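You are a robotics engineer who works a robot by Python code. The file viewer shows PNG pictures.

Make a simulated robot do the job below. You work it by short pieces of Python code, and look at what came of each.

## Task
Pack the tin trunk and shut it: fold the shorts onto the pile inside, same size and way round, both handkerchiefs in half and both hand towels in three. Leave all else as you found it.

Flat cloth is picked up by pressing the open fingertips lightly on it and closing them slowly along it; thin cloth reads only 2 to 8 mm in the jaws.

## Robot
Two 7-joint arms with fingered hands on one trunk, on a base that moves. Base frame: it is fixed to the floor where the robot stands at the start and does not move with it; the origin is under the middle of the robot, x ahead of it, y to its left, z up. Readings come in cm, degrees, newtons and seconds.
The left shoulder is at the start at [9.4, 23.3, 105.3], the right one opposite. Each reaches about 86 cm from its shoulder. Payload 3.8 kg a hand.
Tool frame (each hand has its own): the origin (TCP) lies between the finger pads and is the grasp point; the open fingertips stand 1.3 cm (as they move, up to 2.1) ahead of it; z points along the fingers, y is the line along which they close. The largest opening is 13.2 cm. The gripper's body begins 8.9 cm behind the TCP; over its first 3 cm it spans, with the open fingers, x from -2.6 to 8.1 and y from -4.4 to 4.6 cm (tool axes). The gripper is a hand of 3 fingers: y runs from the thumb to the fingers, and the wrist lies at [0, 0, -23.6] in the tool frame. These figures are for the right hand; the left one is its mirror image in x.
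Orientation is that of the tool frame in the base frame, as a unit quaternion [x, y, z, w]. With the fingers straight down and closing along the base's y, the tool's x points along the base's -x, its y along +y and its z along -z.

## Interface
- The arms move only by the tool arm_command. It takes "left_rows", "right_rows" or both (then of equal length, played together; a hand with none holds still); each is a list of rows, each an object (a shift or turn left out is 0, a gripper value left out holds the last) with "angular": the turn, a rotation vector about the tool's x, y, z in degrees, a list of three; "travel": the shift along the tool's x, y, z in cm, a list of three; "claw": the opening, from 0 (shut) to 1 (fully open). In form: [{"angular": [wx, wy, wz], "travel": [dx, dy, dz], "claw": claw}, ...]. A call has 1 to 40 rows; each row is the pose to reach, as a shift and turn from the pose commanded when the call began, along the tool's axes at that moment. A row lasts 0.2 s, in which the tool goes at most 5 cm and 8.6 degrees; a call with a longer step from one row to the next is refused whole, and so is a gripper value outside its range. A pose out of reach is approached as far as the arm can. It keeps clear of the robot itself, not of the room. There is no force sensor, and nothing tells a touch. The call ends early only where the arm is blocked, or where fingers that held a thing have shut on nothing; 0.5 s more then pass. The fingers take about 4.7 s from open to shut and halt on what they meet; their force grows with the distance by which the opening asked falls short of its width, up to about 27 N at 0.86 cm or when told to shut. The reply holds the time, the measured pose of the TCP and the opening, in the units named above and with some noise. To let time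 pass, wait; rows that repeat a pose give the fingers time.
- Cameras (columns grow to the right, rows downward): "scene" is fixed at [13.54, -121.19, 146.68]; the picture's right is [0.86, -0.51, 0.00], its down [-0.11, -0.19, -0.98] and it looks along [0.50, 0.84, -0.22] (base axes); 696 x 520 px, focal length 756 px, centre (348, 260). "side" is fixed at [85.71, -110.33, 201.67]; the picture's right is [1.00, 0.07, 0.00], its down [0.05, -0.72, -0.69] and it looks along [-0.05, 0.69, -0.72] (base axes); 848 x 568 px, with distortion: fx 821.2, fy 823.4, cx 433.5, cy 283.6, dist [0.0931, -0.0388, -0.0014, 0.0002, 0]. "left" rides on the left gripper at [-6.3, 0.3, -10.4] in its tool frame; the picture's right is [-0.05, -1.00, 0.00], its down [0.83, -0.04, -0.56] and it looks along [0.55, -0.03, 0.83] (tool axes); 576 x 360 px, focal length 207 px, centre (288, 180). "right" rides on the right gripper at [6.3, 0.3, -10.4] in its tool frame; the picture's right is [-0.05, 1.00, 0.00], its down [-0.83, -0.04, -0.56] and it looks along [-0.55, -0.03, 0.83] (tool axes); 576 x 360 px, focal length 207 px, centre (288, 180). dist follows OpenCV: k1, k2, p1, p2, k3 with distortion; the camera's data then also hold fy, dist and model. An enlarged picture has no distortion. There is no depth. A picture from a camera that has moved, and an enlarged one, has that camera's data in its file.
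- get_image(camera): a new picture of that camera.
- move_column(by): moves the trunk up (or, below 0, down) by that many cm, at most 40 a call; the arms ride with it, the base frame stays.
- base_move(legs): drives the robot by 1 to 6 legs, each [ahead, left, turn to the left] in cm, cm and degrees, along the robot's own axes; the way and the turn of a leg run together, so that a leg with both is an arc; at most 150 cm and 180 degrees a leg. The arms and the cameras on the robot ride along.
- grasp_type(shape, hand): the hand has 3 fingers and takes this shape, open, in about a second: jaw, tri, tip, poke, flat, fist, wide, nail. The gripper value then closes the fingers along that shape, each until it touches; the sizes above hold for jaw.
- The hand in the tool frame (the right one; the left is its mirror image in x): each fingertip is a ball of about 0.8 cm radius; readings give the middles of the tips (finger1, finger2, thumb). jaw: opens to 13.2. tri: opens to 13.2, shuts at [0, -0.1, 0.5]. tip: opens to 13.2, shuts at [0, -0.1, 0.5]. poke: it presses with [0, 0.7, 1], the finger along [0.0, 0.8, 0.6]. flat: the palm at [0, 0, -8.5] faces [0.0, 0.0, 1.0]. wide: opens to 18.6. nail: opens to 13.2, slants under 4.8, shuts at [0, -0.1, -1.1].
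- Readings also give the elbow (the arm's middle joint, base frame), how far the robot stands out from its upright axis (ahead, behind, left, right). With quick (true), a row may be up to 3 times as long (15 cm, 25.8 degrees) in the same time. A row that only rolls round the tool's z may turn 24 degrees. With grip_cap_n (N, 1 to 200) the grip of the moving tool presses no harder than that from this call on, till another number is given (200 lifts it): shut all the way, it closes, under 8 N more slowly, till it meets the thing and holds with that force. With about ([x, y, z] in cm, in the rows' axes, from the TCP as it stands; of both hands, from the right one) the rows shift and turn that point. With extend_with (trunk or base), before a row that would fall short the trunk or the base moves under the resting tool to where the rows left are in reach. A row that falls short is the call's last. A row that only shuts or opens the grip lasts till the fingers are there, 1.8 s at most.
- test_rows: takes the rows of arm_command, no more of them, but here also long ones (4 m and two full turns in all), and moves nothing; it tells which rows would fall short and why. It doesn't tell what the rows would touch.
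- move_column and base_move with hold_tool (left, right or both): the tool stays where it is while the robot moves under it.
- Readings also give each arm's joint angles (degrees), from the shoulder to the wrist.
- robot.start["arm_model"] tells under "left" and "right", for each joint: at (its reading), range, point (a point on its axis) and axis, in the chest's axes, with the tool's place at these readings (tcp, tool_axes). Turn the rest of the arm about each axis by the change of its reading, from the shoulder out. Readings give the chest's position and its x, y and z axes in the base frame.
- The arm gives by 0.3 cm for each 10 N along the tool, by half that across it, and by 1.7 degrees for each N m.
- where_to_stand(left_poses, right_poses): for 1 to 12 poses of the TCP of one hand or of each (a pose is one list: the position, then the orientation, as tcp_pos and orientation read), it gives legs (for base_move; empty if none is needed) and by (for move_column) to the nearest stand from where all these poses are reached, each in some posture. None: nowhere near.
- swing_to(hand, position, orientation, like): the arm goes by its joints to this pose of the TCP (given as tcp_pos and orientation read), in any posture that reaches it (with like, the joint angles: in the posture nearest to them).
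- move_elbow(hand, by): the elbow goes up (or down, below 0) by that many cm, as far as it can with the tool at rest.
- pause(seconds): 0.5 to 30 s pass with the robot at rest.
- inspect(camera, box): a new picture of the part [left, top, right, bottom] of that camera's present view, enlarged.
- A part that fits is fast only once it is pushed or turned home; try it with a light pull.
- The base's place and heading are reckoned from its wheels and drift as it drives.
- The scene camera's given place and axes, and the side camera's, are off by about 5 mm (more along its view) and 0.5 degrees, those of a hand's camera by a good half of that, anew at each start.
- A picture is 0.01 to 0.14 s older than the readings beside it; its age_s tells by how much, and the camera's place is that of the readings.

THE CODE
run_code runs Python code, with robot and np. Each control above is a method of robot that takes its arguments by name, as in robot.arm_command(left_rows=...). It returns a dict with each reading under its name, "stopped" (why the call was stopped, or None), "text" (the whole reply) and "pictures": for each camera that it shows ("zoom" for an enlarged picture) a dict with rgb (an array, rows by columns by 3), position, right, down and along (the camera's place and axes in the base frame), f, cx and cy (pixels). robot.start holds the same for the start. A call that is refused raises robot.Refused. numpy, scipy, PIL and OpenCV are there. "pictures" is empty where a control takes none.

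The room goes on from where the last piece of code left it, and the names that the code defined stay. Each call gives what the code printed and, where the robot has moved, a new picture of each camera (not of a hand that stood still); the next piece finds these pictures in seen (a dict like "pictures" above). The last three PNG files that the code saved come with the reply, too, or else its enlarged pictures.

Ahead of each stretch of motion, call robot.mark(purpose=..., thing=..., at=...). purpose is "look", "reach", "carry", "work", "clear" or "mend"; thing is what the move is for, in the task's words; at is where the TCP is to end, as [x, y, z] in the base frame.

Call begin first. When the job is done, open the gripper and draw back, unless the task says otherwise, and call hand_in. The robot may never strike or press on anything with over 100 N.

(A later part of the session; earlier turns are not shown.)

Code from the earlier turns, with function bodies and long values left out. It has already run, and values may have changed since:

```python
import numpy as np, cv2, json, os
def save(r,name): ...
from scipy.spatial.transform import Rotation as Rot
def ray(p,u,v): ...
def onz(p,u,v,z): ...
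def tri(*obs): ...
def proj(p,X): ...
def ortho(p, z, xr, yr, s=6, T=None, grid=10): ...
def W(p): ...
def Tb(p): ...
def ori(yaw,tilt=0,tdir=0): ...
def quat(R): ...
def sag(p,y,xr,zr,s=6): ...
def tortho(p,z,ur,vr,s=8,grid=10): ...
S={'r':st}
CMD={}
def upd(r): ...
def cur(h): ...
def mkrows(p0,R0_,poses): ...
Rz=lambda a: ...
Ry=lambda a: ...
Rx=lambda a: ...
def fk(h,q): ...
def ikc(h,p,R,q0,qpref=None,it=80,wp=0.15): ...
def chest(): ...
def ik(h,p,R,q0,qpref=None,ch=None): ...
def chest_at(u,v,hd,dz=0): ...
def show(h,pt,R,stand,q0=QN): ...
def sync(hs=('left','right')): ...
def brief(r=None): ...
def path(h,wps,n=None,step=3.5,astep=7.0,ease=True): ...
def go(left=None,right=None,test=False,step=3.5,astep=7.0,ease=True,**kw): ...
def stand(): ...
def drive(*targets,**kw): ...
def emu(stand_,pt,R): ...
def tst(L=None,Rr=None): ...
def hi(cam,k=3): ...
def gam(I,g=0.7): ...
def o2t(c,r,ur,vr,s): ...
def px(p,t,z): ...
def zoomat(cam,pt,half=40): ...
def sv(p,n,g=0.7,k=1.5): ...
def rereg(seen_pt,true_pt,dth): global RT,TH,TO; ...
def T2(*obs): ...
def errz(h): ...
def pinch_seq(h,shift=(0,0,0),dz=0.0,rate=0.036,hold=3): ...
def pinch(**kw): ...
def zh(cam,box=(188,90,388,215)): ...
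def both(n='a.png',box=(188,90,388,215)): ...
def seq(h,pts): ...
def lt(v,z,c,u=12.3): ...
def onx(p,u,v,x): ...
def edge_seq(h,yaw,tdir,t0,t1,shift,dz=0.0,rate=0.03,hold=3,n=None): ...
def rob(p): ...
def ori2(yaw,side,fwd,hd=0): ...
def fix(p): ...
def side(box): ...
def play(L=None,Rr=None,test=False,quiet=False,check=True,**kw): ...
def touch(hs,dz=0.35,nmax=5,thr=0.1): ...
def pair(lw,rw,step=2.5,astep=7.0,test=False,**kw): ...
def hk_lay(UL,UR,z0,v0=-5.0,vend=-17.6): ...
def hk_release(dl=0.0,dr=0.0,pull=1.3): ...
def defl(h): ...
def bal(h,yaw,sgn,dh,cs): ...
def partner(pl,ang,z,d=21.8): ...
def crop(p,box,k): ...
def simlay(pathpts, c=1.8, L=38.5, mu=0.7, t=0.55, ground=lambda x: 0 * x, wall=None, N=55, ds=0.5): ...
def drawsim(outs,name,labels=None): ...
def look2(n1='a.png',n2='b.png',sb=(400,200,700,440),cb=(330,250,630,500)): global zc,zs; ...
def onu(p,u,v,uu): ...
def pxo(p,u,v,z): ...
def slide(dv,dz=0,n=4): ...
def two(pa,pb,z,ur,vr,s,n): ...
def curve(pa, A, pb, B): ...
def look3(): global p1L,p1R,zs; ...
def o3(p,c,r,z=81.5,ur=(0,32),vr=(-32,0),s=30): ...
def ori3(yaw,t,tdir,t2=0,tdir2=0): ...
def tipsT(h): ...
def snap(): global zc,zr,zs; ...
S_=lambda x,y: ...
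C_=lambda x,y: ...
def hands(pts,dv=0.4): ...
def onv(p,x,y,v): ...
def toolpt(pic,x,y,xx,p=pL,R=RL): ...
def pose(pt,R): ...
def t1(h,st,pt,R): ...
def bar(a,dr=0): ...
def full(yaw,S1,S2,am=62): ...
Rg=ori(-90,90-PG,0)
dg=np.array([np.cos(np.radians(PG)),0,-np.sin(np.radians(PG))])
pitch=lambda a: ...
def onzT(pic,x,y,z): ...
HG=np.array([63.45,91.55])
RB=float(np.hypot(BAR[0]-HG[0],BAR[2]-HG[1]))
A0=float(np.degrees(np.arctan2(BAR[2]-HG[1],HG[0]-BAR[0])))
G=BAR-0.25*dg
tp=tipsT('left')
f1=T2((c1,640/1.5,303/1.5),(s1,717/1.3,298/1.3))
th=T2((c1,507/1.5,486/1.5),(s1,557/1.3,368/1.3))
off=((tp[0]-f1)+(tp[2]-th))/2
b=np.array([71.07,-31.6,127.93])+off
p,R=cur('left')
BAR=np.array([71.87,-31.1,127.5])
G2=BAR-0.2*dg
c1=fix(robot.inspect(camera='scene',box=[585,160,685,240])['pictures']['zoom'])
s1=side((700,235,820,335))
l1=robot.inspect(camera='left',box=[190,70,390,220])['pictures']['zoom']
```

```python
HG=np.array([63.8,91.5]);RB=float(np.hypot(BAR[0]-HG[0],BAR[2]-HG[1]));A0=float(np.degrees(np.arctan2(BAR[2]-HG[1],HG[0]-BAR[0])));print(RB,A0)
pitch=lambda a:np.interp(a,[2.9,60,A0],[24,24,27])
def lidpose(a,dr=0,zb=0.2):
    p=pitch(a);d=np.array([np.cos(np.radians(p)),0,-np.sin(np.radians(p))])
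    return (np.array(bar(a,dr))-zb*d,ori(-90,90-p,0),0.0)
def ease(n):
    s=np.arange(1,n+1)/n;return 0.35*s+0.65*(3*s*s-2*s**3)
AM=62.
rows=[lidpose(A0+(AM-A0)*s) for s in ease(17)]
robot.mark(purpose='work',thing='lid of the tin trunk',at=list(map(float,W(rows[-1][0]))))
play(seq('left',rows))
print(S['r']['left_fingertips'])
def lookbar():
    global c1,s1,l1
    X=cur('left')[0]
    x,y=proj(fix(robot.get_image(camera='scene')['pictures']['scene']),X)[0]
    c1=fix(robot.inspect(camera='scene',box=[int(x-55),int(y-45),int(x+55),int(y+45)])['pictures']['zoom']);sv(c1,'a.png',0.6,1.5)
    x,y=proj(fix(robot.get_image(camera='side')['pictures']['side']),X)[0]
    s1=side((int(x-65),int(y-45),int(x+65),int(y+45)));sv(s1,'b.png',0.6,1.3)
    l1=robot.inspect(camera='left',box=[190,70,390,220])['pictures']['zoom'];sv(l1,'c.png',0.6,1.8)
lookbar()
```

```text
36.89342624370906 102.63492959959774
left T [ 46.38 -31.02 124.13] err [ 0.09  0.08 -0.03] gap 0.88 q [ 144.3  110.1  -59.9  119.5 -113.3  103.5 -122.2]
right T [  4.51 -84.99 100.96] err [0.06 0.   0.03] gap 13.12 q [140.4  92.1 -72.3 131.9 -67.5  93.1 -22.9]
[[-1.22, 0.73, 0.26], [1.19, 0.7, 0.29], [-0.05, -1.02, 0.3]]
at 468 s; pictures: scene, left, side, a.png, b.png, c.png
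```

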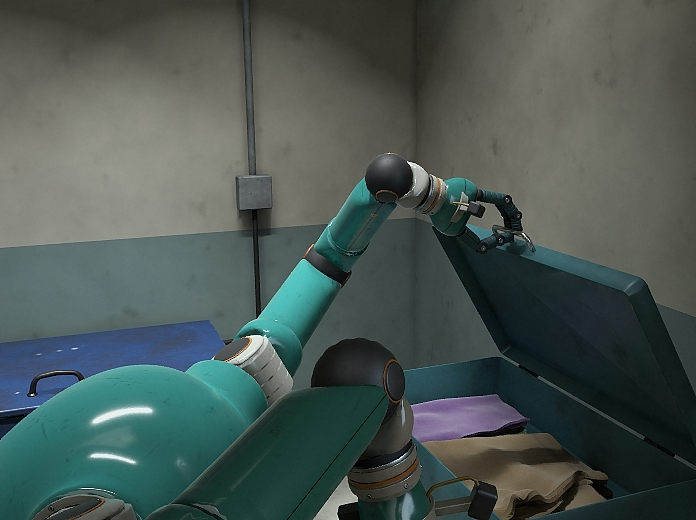

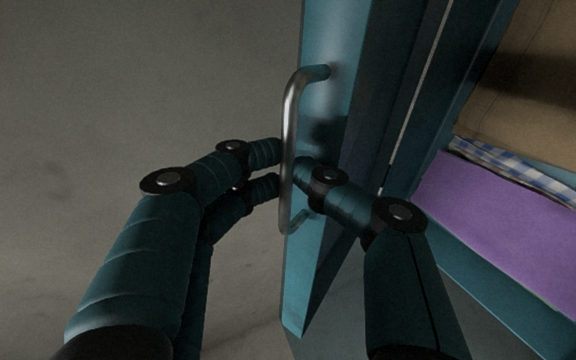

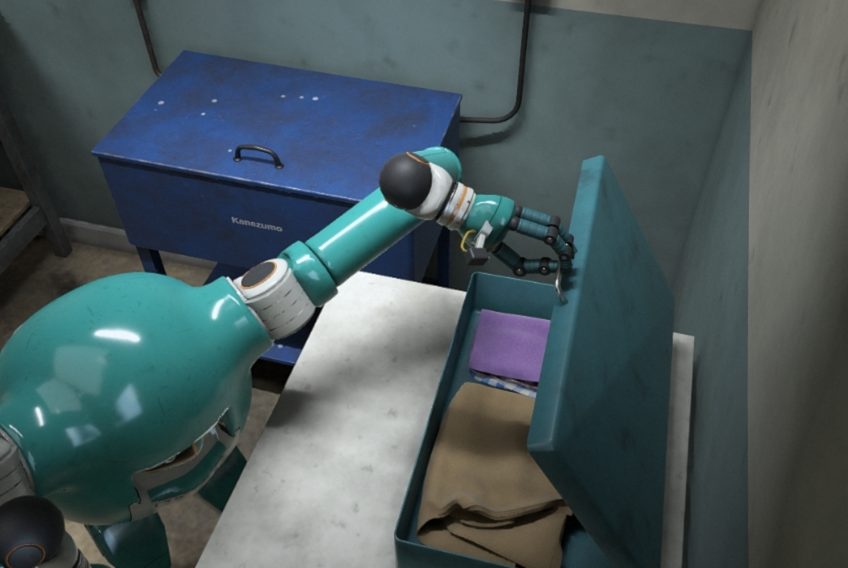

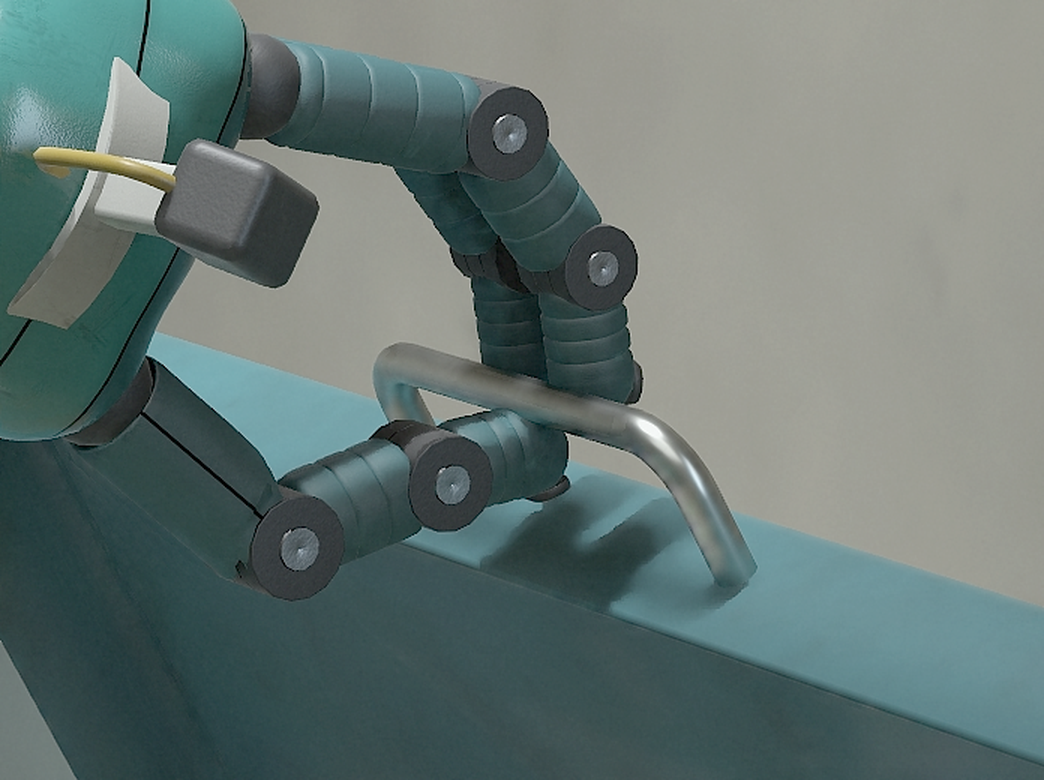

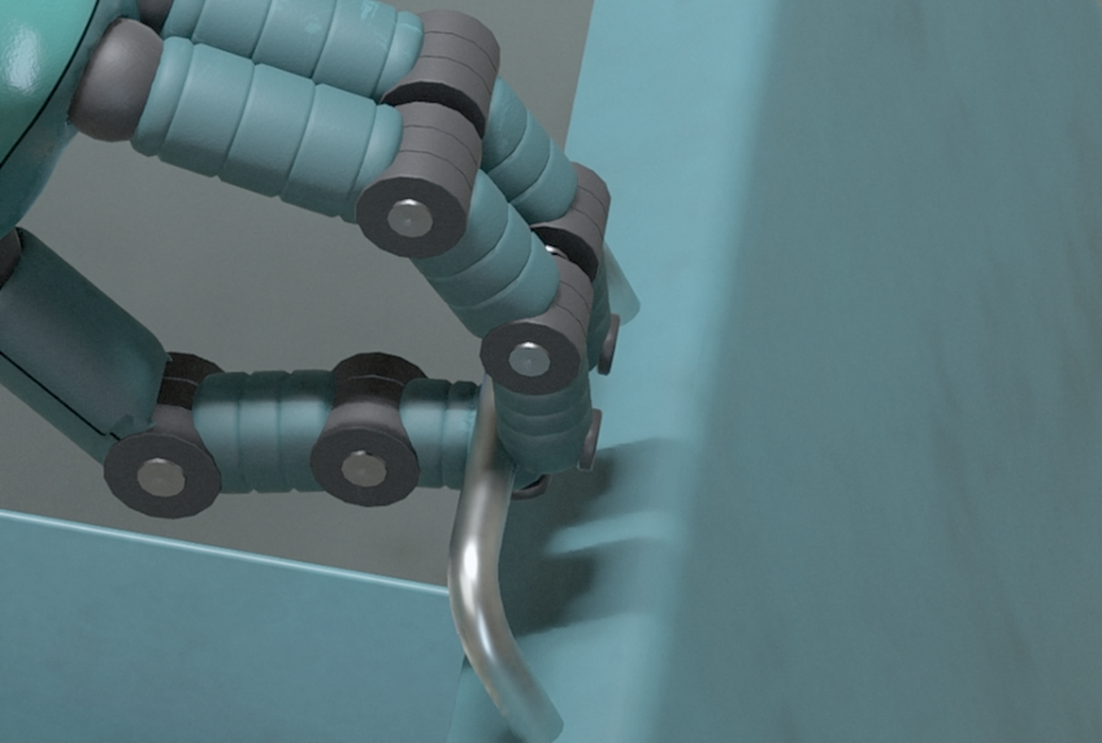

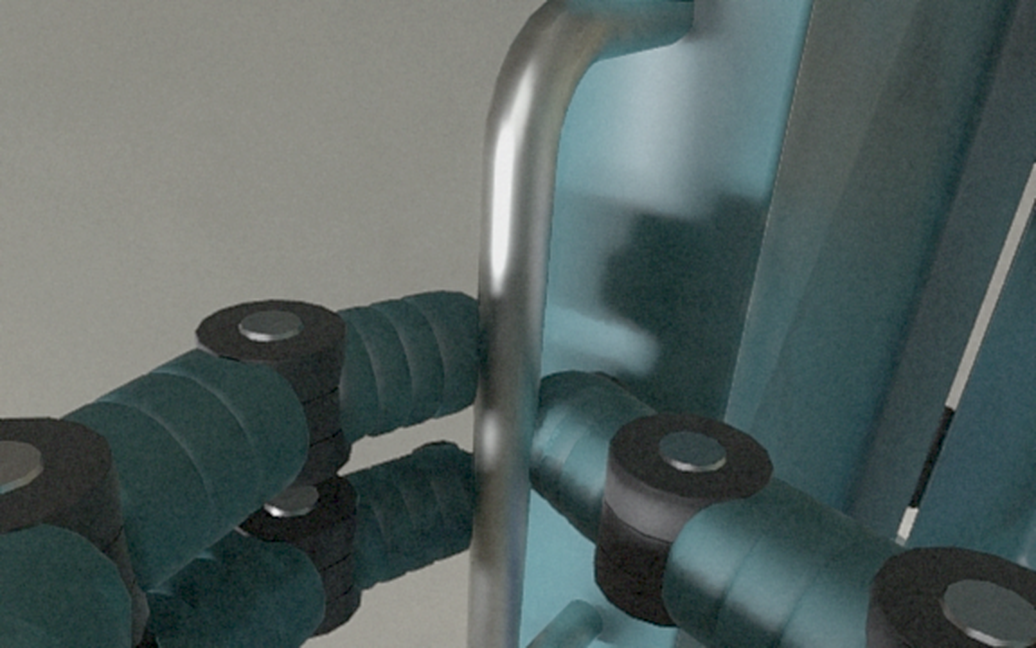

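```python
st=stand();print(st,'elbow',Tb(S['r']['left_elbow']))
S2=np.array([-41.5,st[1],st[2]])
a,R,_=lidpose(AM)
L=[emu(st+(S2-st)*s,a,R) for s in(.25,.5,.75,1)]+[emu(S2,*lidpose(x)[:2]) for x in np.linspace(AM,2,10)[1:]]
r=robot.test_rows(left_rows=mkrows(*CMD['left'],L));print(r['text'][:300])
assert 'every row' in r['text']
robot.mark(purpose='work',thing='lid of the tin trunk',at=list(map(float,W(a))))
r=drive(tuple(S2),hold_tool='left');brief();print(r['text'][:200])
print(S['r']['left_fingertips'],'elbow',Tb(S['r']['left_elbow']))
lookbar()
```

```text
[-18.4 -45.3 -32.1] elbow [ 22.7  -7.7 115.3]
every row is in reach
left fingertips at the last pose, as now bent (base frame): [[100.2, -24.4, 93.4], [100.4, -22.0, 93.4], [99.6, -23.1, 91.8]]
stand [-40.8 -45.2 -31.9] None
left T [ 47.18 -30.94 123.66] err [0. 0. 0.] gap 0.0 q [ 139.2   92.6  -74.2   71.1 -122.1   71.8 -141.6]
right T [-17.95 -84.75 100.9 ] err [0. 0. 0.] gap 13.12 q [140.5  92.1 -72.2 131.8 -67.4  93.3 -23. ]
time_s: 472.9
left_tcp_pos: [97.06, -22.78, 123.66]
left_orientation: [0.614, 0.575, 0.371, 0.394]
left_finger_gap: 0.0
left_shape: jaw
left_fingertips: [[-1.19, 0.01, 0.18], [1.22, 0.06, 0.17], [-0.0
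[[-1.19, 0.01, 0.18], [1.22, 0.06, 0.17], [-0.03, -0.6, 0.23]] elbow [  5.9 -15.7 116.9]
at 473 s; pictures: scene, right, left, side, a.png, b.png, c.png
```

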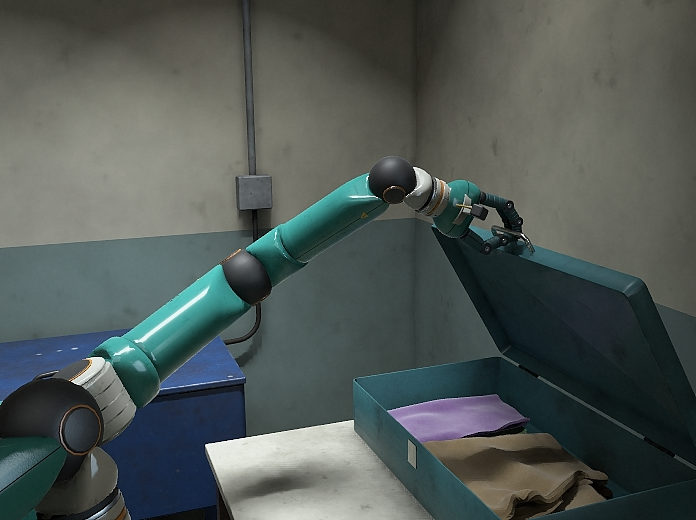

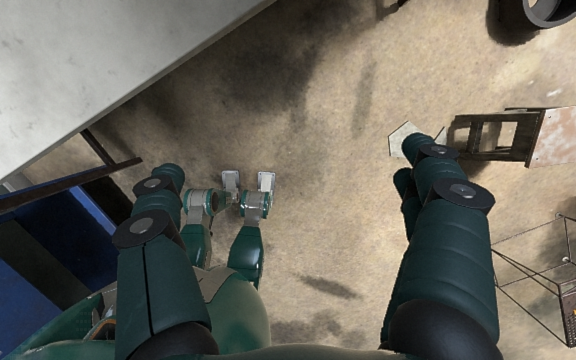

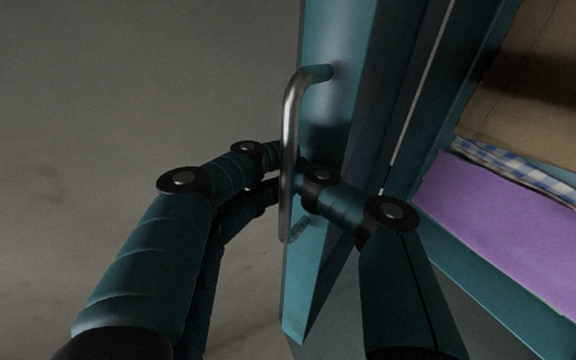

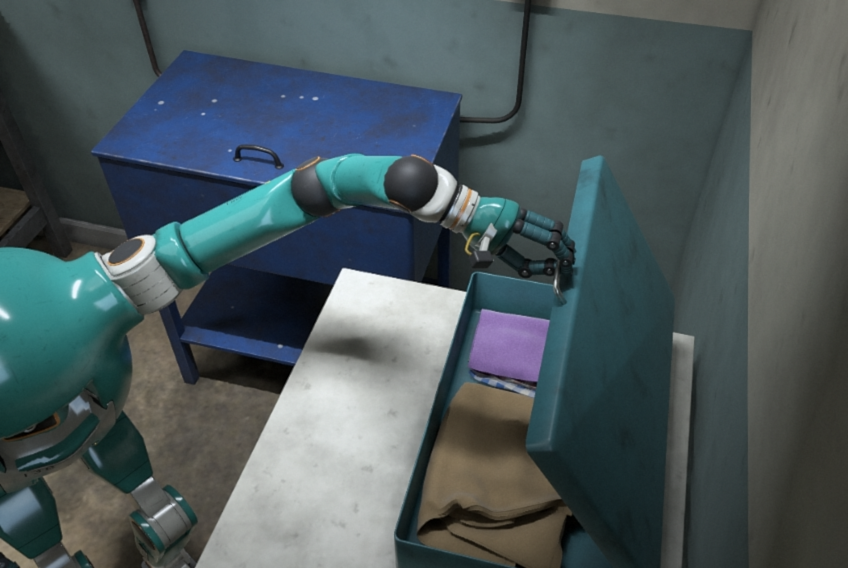

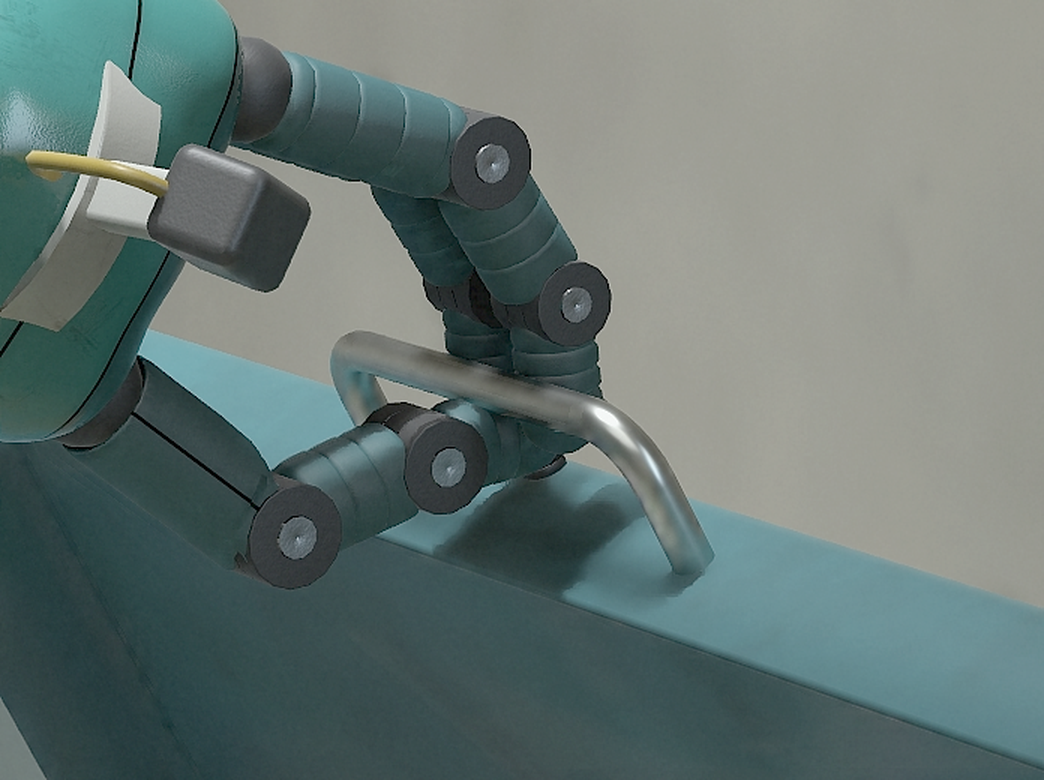

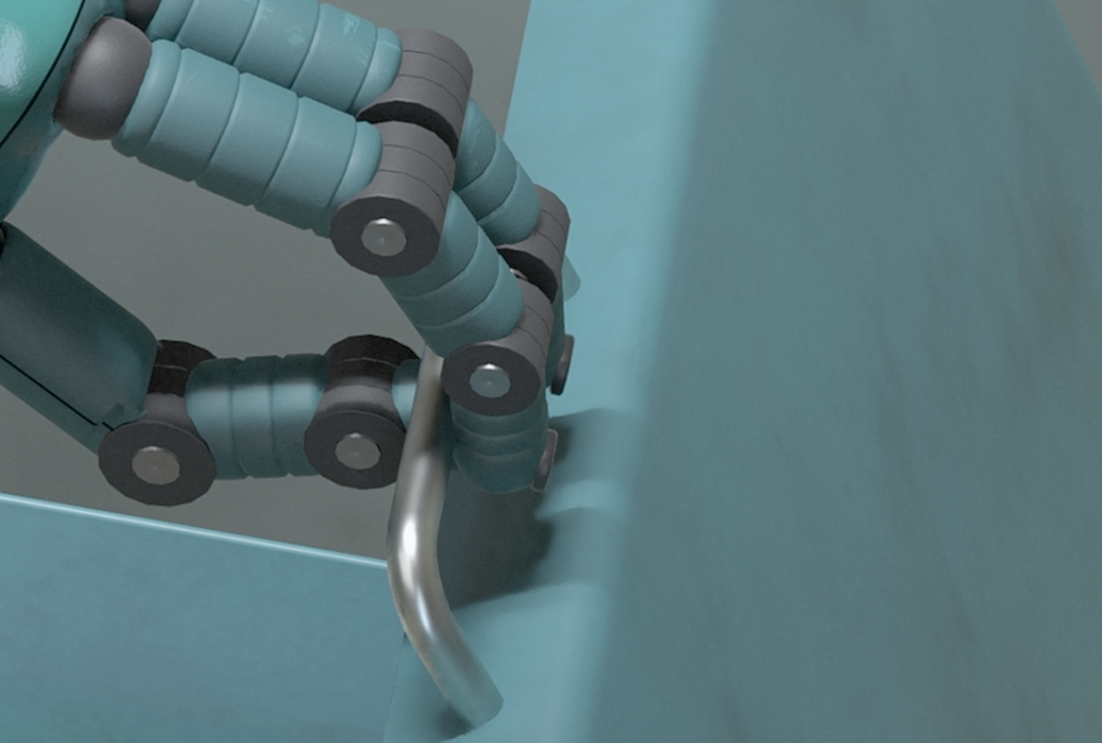

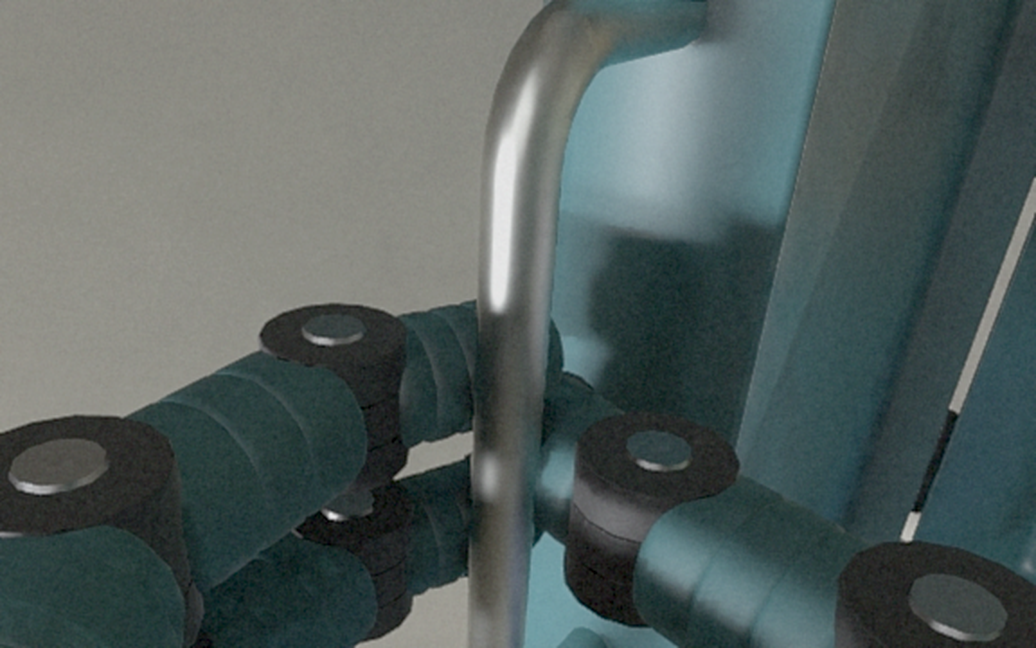

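```python
tp=tipsT('left');print(tp)
f1=T2((c1,556/1.5,408/1.5),(s1,500/1.3,447/1.3))
off=tp[0]-f1;print('off',off.round(2))
curve(c1,[(420/1.5,364/1.5),(490/1.5,387/1.5),(560/1.5,409/1.5)],s1,[(440/1.3,330/1.3),(428/1.3,420/1.3),(412/1.3,540/1.3)])
# the distal pin of the near finger, as a second check, against the picture before the step
pin=T2((c1,577/1.5,304/1.5),(s1,490/1.3,381/1.3));p,R=cur('left');print('pin tool',R.T@(W(pin+off)-p))
print(Rot.from_matrix(ori(-90,66,0).T@R).as_rotvec(degrees=True))
# hand camera on the bar
o,d=ray(l1,512/1.8,400/1.8);o=R.T@(o-p);d=R.T@d;print([(o+d*(z-o[2])/d[2]).round(2) for z in(-0.6,-1,-1.4)])
o,d1=ray(l1,530/1.8,75/1.8);print(Tb(o))
```

```text
[[ 47.4 -32.1 123.6]
 [ 47.4 -29.7 123.6]
 [ 47.1 -31.  123. ]]
[ 46.52 -32.94 123.84] [0.0, 0.0]
off [ 0.8  0.8 -0.2]
[ 45.1 -30.8 124.3] 0.17
[ 45.3 -32.6 124.3] 0.0
[ 45.4 -34.8 124.2] 0.0
[ 46.26 -33.77 125.99] [0.06, 0.06]
pin tool [-2.   1.9 -1. ]
[0.5 0.3 0. ]
[array([-0.8,  0. , -0.6]), array([-1.1,  0.1, -1. ]), array([-1.3,  0.1, -1.4])]
[ 37.8 -37.2 128.3]
at 473 s; pictures: none, as the robot has not moved
```

```python
HG=np.array([63.65,91.7]);p,R=cur('left');b=Tb(p+R@np.array([0,0,-1.15]));VH=b[1]
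RB=float(np.hypot(b[0]-HG[0],b[2]-HG[1]));AM=float(np.degrees(np.arctan2(b[2]-HG[1],HG[0]-b[0])));print(b,RB,AM)
pitch=lambda a:24.0
AE=3.3;n=27;s=np.arange(1,n+1)/n;s=0.2*s+0.8*(1-(1-s**1.35)**2)
rows=[lidpose(AM+(AE-AM)*x,-0.4*x,-1.15) for x in s]
print(np.round(np.diff([AM]+[AM+(AE-AM)*x for x in s]),1))
robot.mark(purpose='work',thing='lid of the tin trunk',at=list(map(float,W(rows[-1][0]))))
play(seq('left',rows))
print(S['r']['left_fingertips'],'elbow',Tb(S['r']['left_elbow']))
c1=fix(robot.inspect(camera='scene',box=[335,360,495,490])['pictures']['zoom']);sv(c1,'a.png',0.6,1.6)
s1=side((370,330,490,420));sv(s1,'b.png',0.6,1.3)
l1=robot.inspect(camera='left',box=[160,30,460,250])['pictures']['zoom'];sv(l1,'c.png',0.6,1.9)
```

```text
[ 46.1 -30.9 124.1] 36.86490892803556 61.62796365393574
[-1.5 -2.1 -2.4 -2.6 -2.7 -2.8 -2.9 -2.9 -2.9 -2.9 -2.8 -2.8 -2.7 -2.7 -2.6 -2.5 -2.3 -2.2 -2.1 -1.9 -1.7 -1.6 -1.4 -1.2 -1.  -0.8 -0.5]
left T [ 28.11 -30.91  93.39] err [-0.18  0.03  0.06] gap 0.1 q [ 112.   120.   -95.4  140.5 -158.6   69.9  -77. ]
right T [-18.12 -84.72 100.95] err [-0.17  0.03  0.05] gap 13.12 q [140.5  92.1 -72.3 131.8 -67.4  93.2 -22.9]
[[-1.18, 0.27, 0.24], [1.15, 0.2, 0.28], [-0.04, -0.5, 0.14]] elbow [ -3.1  -4.3 112.8]
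at 479 s; pictures: scene, left, side, a.png, b.png, c.png
```

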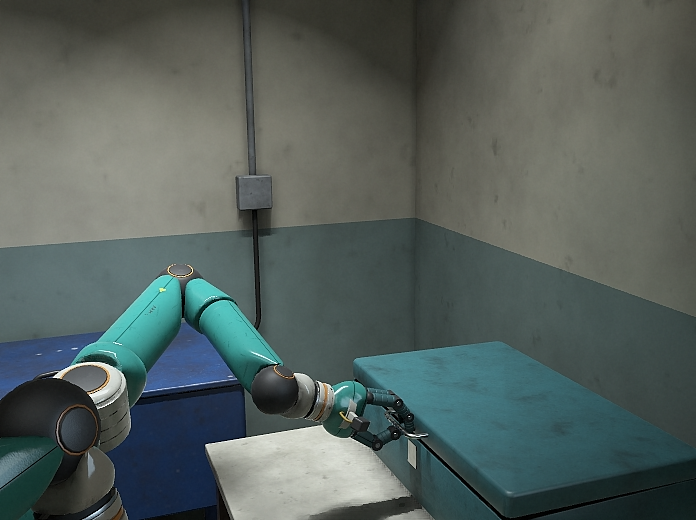

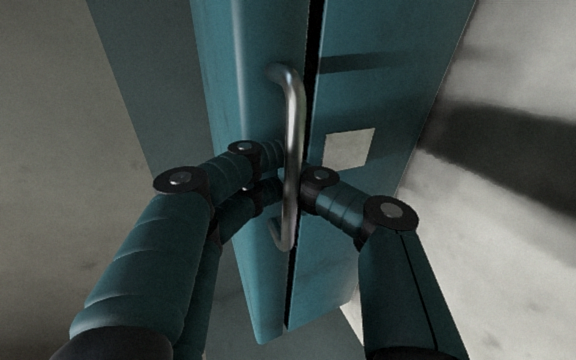

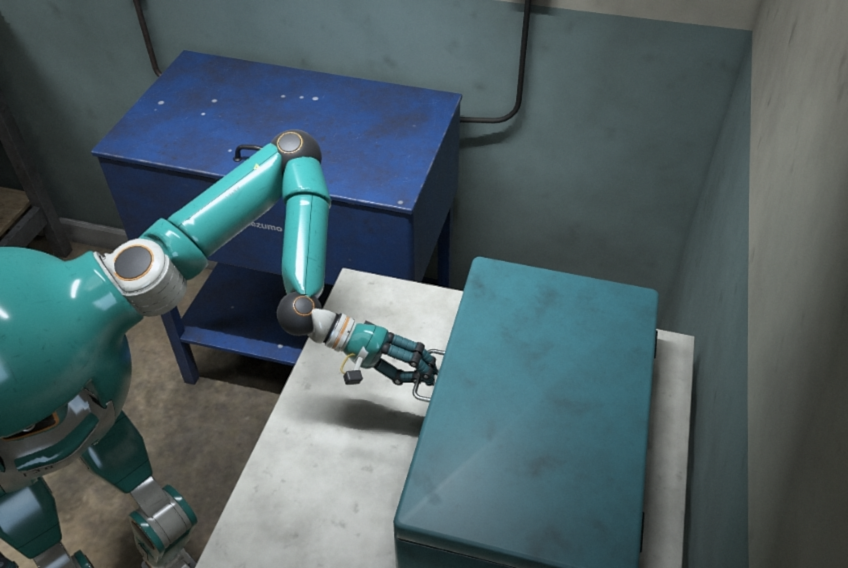

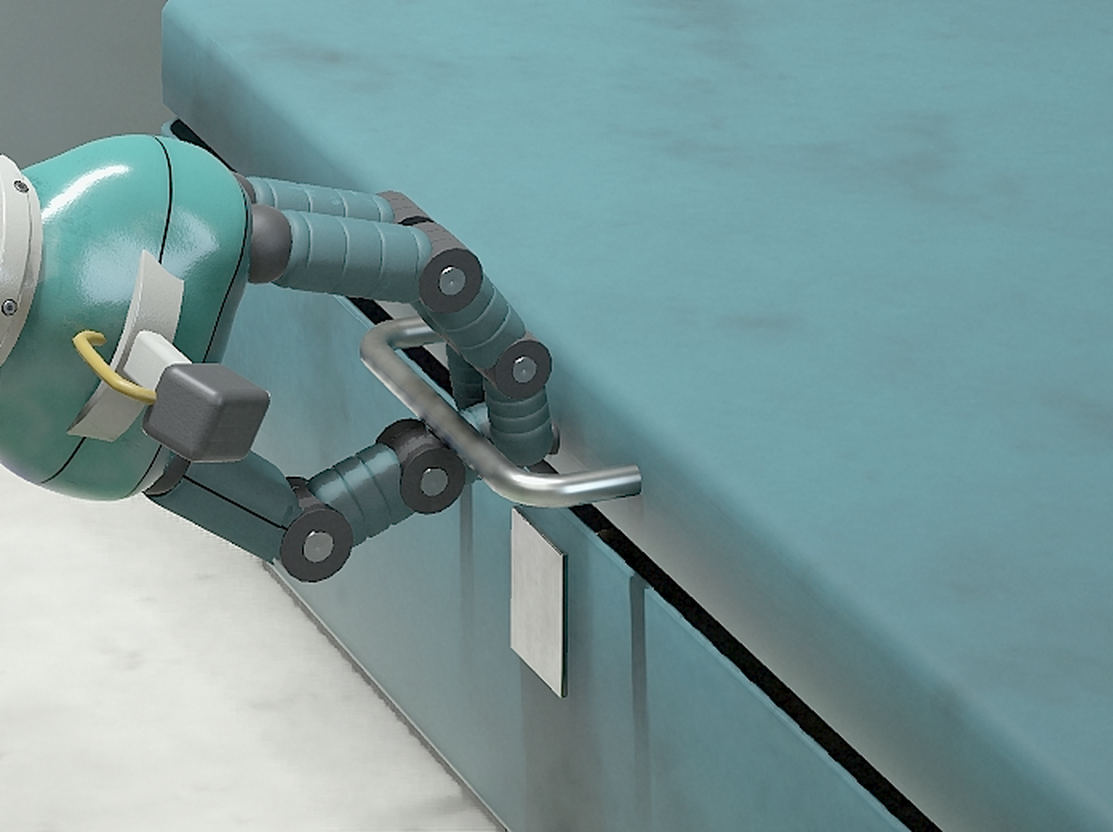

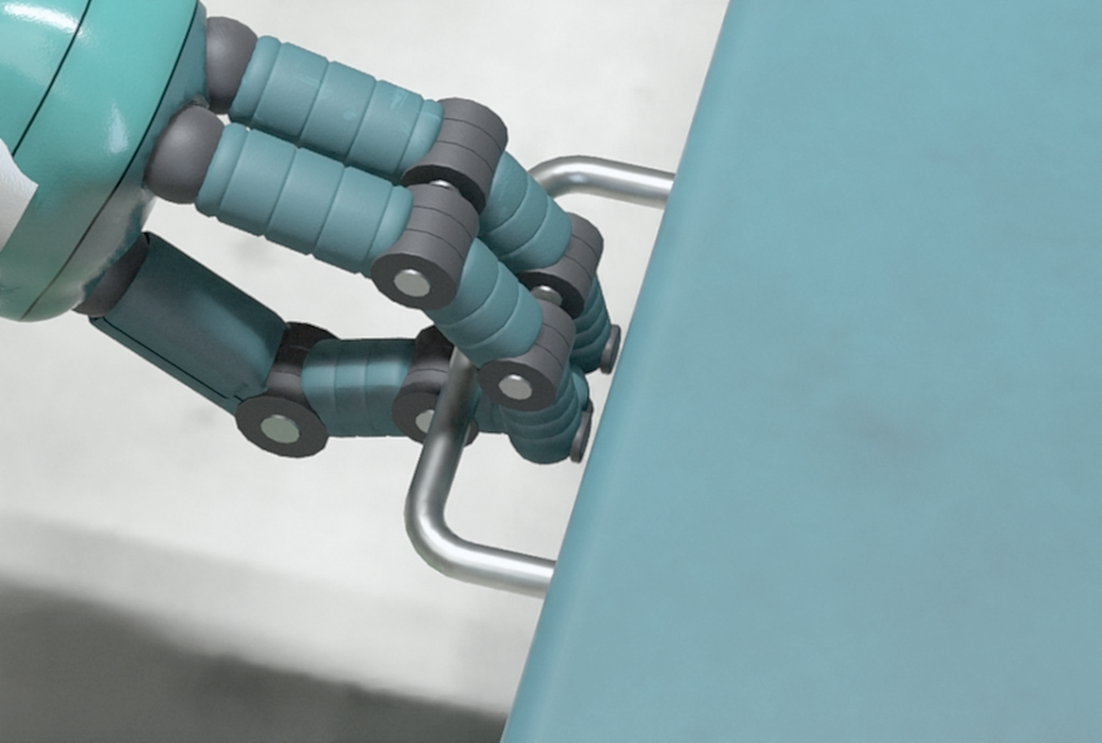

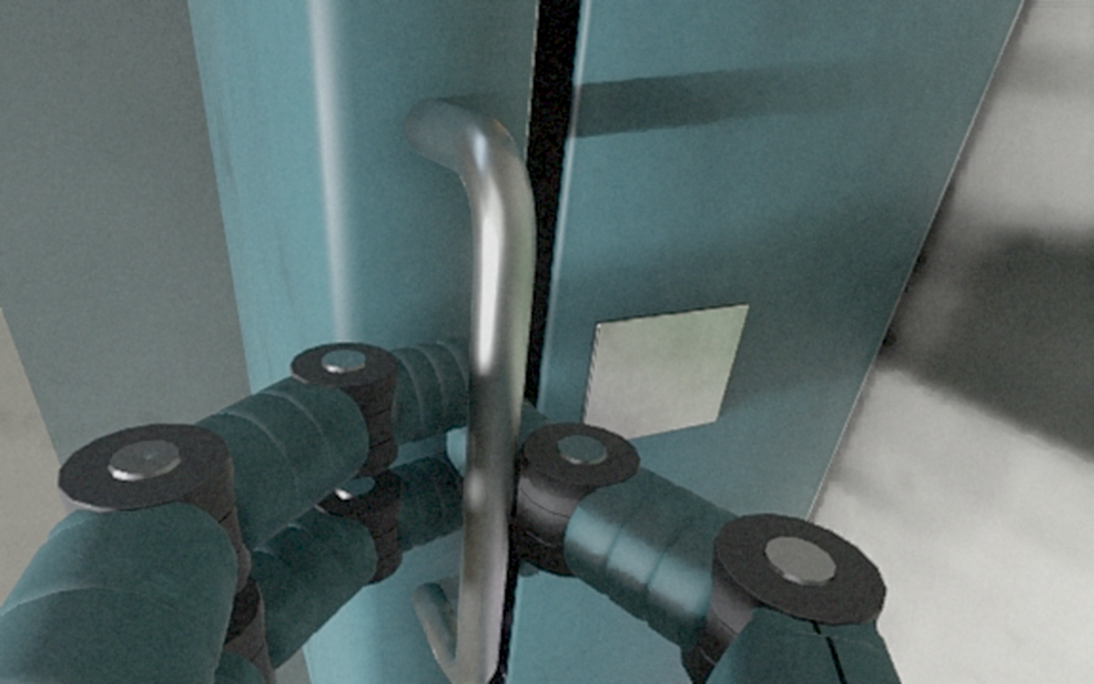

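```python
p0=Tb(CMD['left'][0]);R=CMD['left'][1]
rows=[(p0+[-0.1*s,0,-1.15*s],R,0.0) for s in(.3,.62,.87,1)]
robot.mark(purpose='work',thing='lid of the tin trunk',at=list(map(float,W(rows[-1][0]))))
play(seq('left',rows))
print(S['r']['left_fingertips'])
c1=fix(robot.inspect(camera='scene',box=[335,360,495,490])['pictures']['zoom']);sv(c1,'a.png',0.6,1.6)
l1=robot.inspect(camera='left',box=[160,30,460,250])['pictures']['zoom'];sv(l1,'c.png',0.6,1.9)
c2=fix(robot.inspect(camera='scene',box=[470,420,696,520])['pictures']['zoom']);sv(c2,'b.png',0.6,1.6)
```

```text
left T [ 27.98 -30.93  92.24] err [-0.21  0.01  0.06] gap 0.14 q [ 110.5  119.1  -96.5  140.5 -161.    70.1  -74.8]
right T [-18.16 -84.73 100.95] err [-0.21  0.02  0.05] gap 13.12 q [140.5  92.1 -72.3 131.8 -67.4  93.2 -22.9]
[[-1.18, 0.27, 0.24], [1.2, 0.17, 0.33], [0.01, -0.32, 0.04]]
at 481 s; pictures: scene, left, side, a.png, c.png, b.png
```

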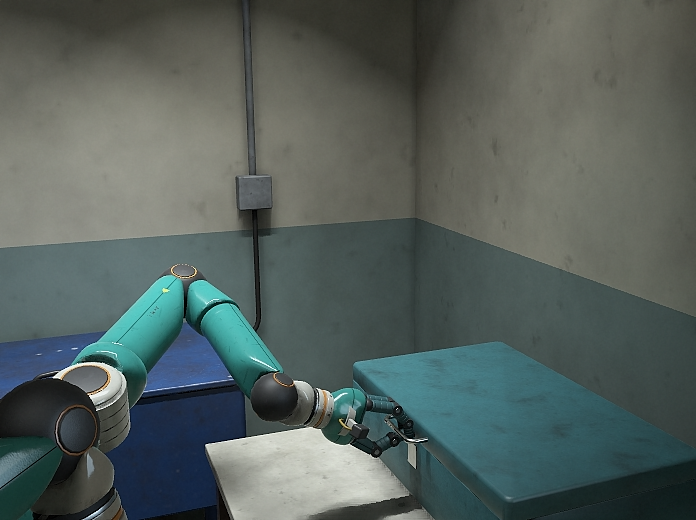

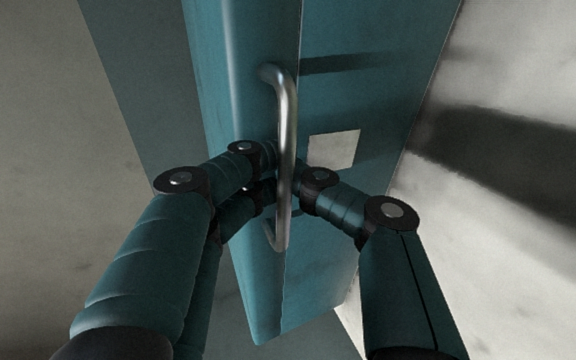

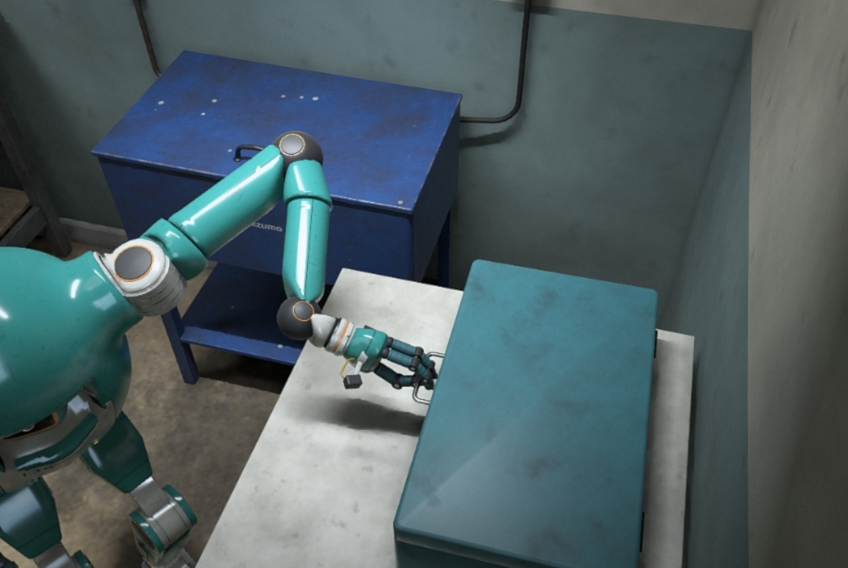

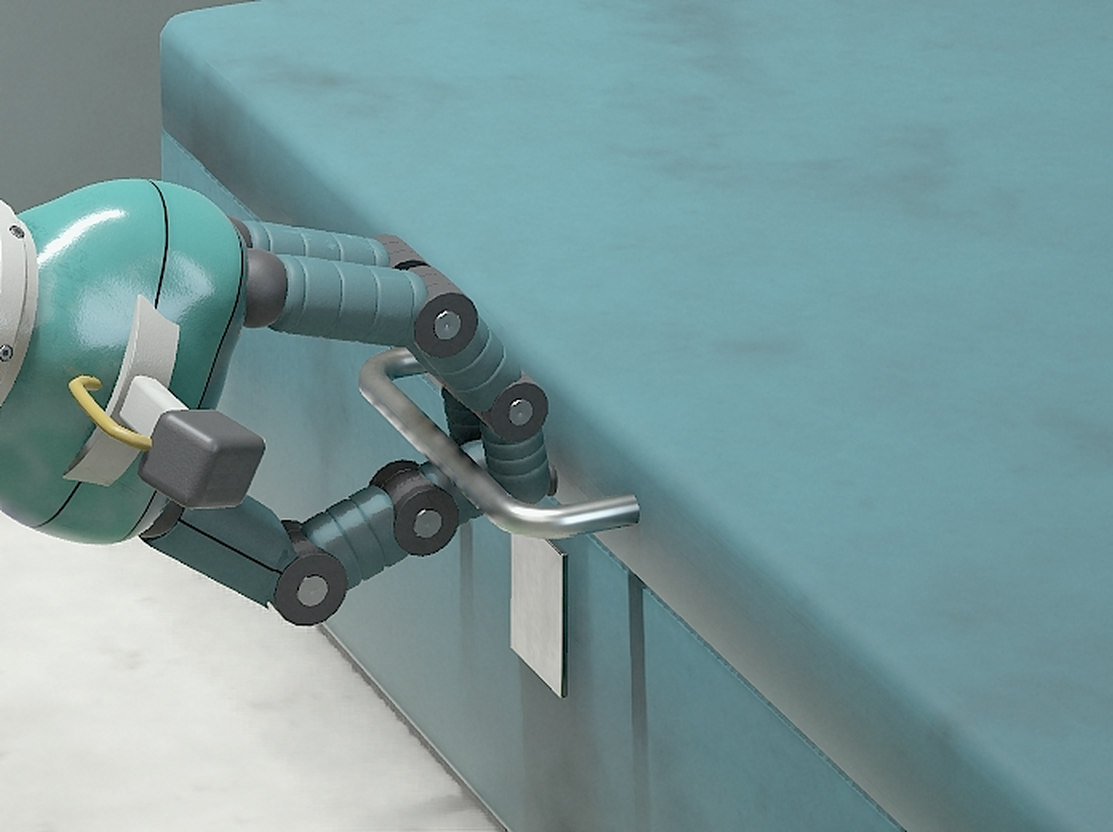

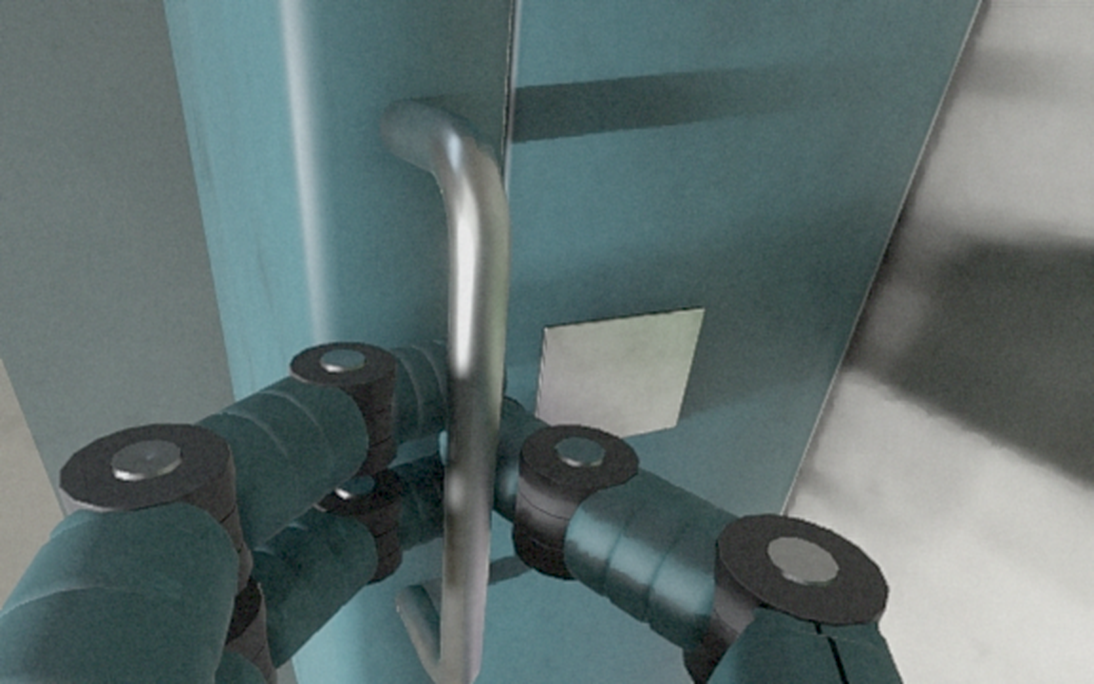

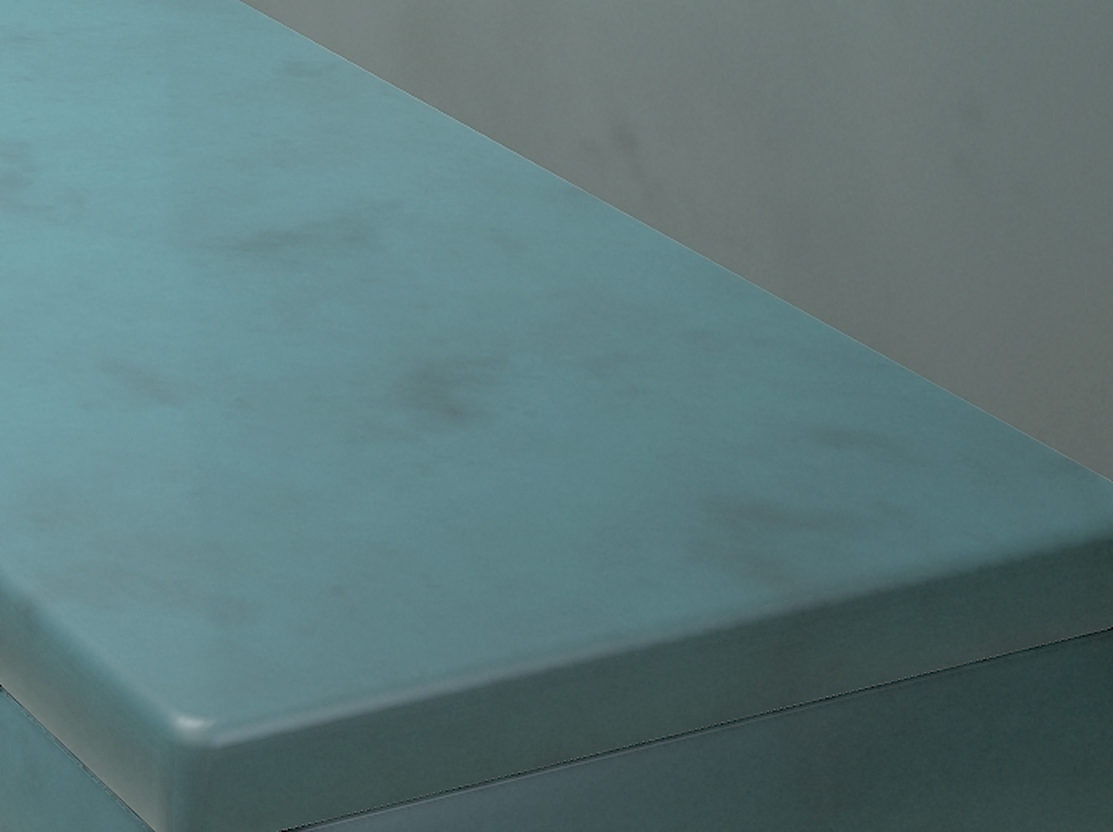

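```python
p0=Tb(CMD['left'][0]);O=lambda p:ori(-90,90-p,0)
wp=[(p0+[-0.7,0,0.7],O(25),0.2),(p0+[-3.2,0,2.0],O(31),0.24),(p0+[-8,0,8],O(46),0.55),(p0+[-14,1,16],O(60),1.0)]
robot.mark(purpose='clear',thing='lid of the tin trunk',at=list(map(float,W(wp[-1][0]))))
go(left=wp,step=2.5,astep=6)
z=side((330,230,720,568));sv(z,'a.png',0.75,1.4)
c1=fix(robot.inspect(camera='scene',box=[335,320,696,520])['pictures']['zoom']);sv(c1,'b.png',0.65,1.6)
```

```text
left T [ 14.01 -29.88 108.25] err [-0.19  0.06  0.07] gap 13.19 q [ 161.7  117.5  -84.1  128.3  -82.5  113.1 -109.3]
right T [-18.16 -84.74 100.95] err [-0.21  0.01  0.05] gap 13.12 q [140.5  92.1 -72.3 131.8 -67.4  93.3 -23. ]
at 487 s; pictures: scene, left, side, a.png, b.png
```

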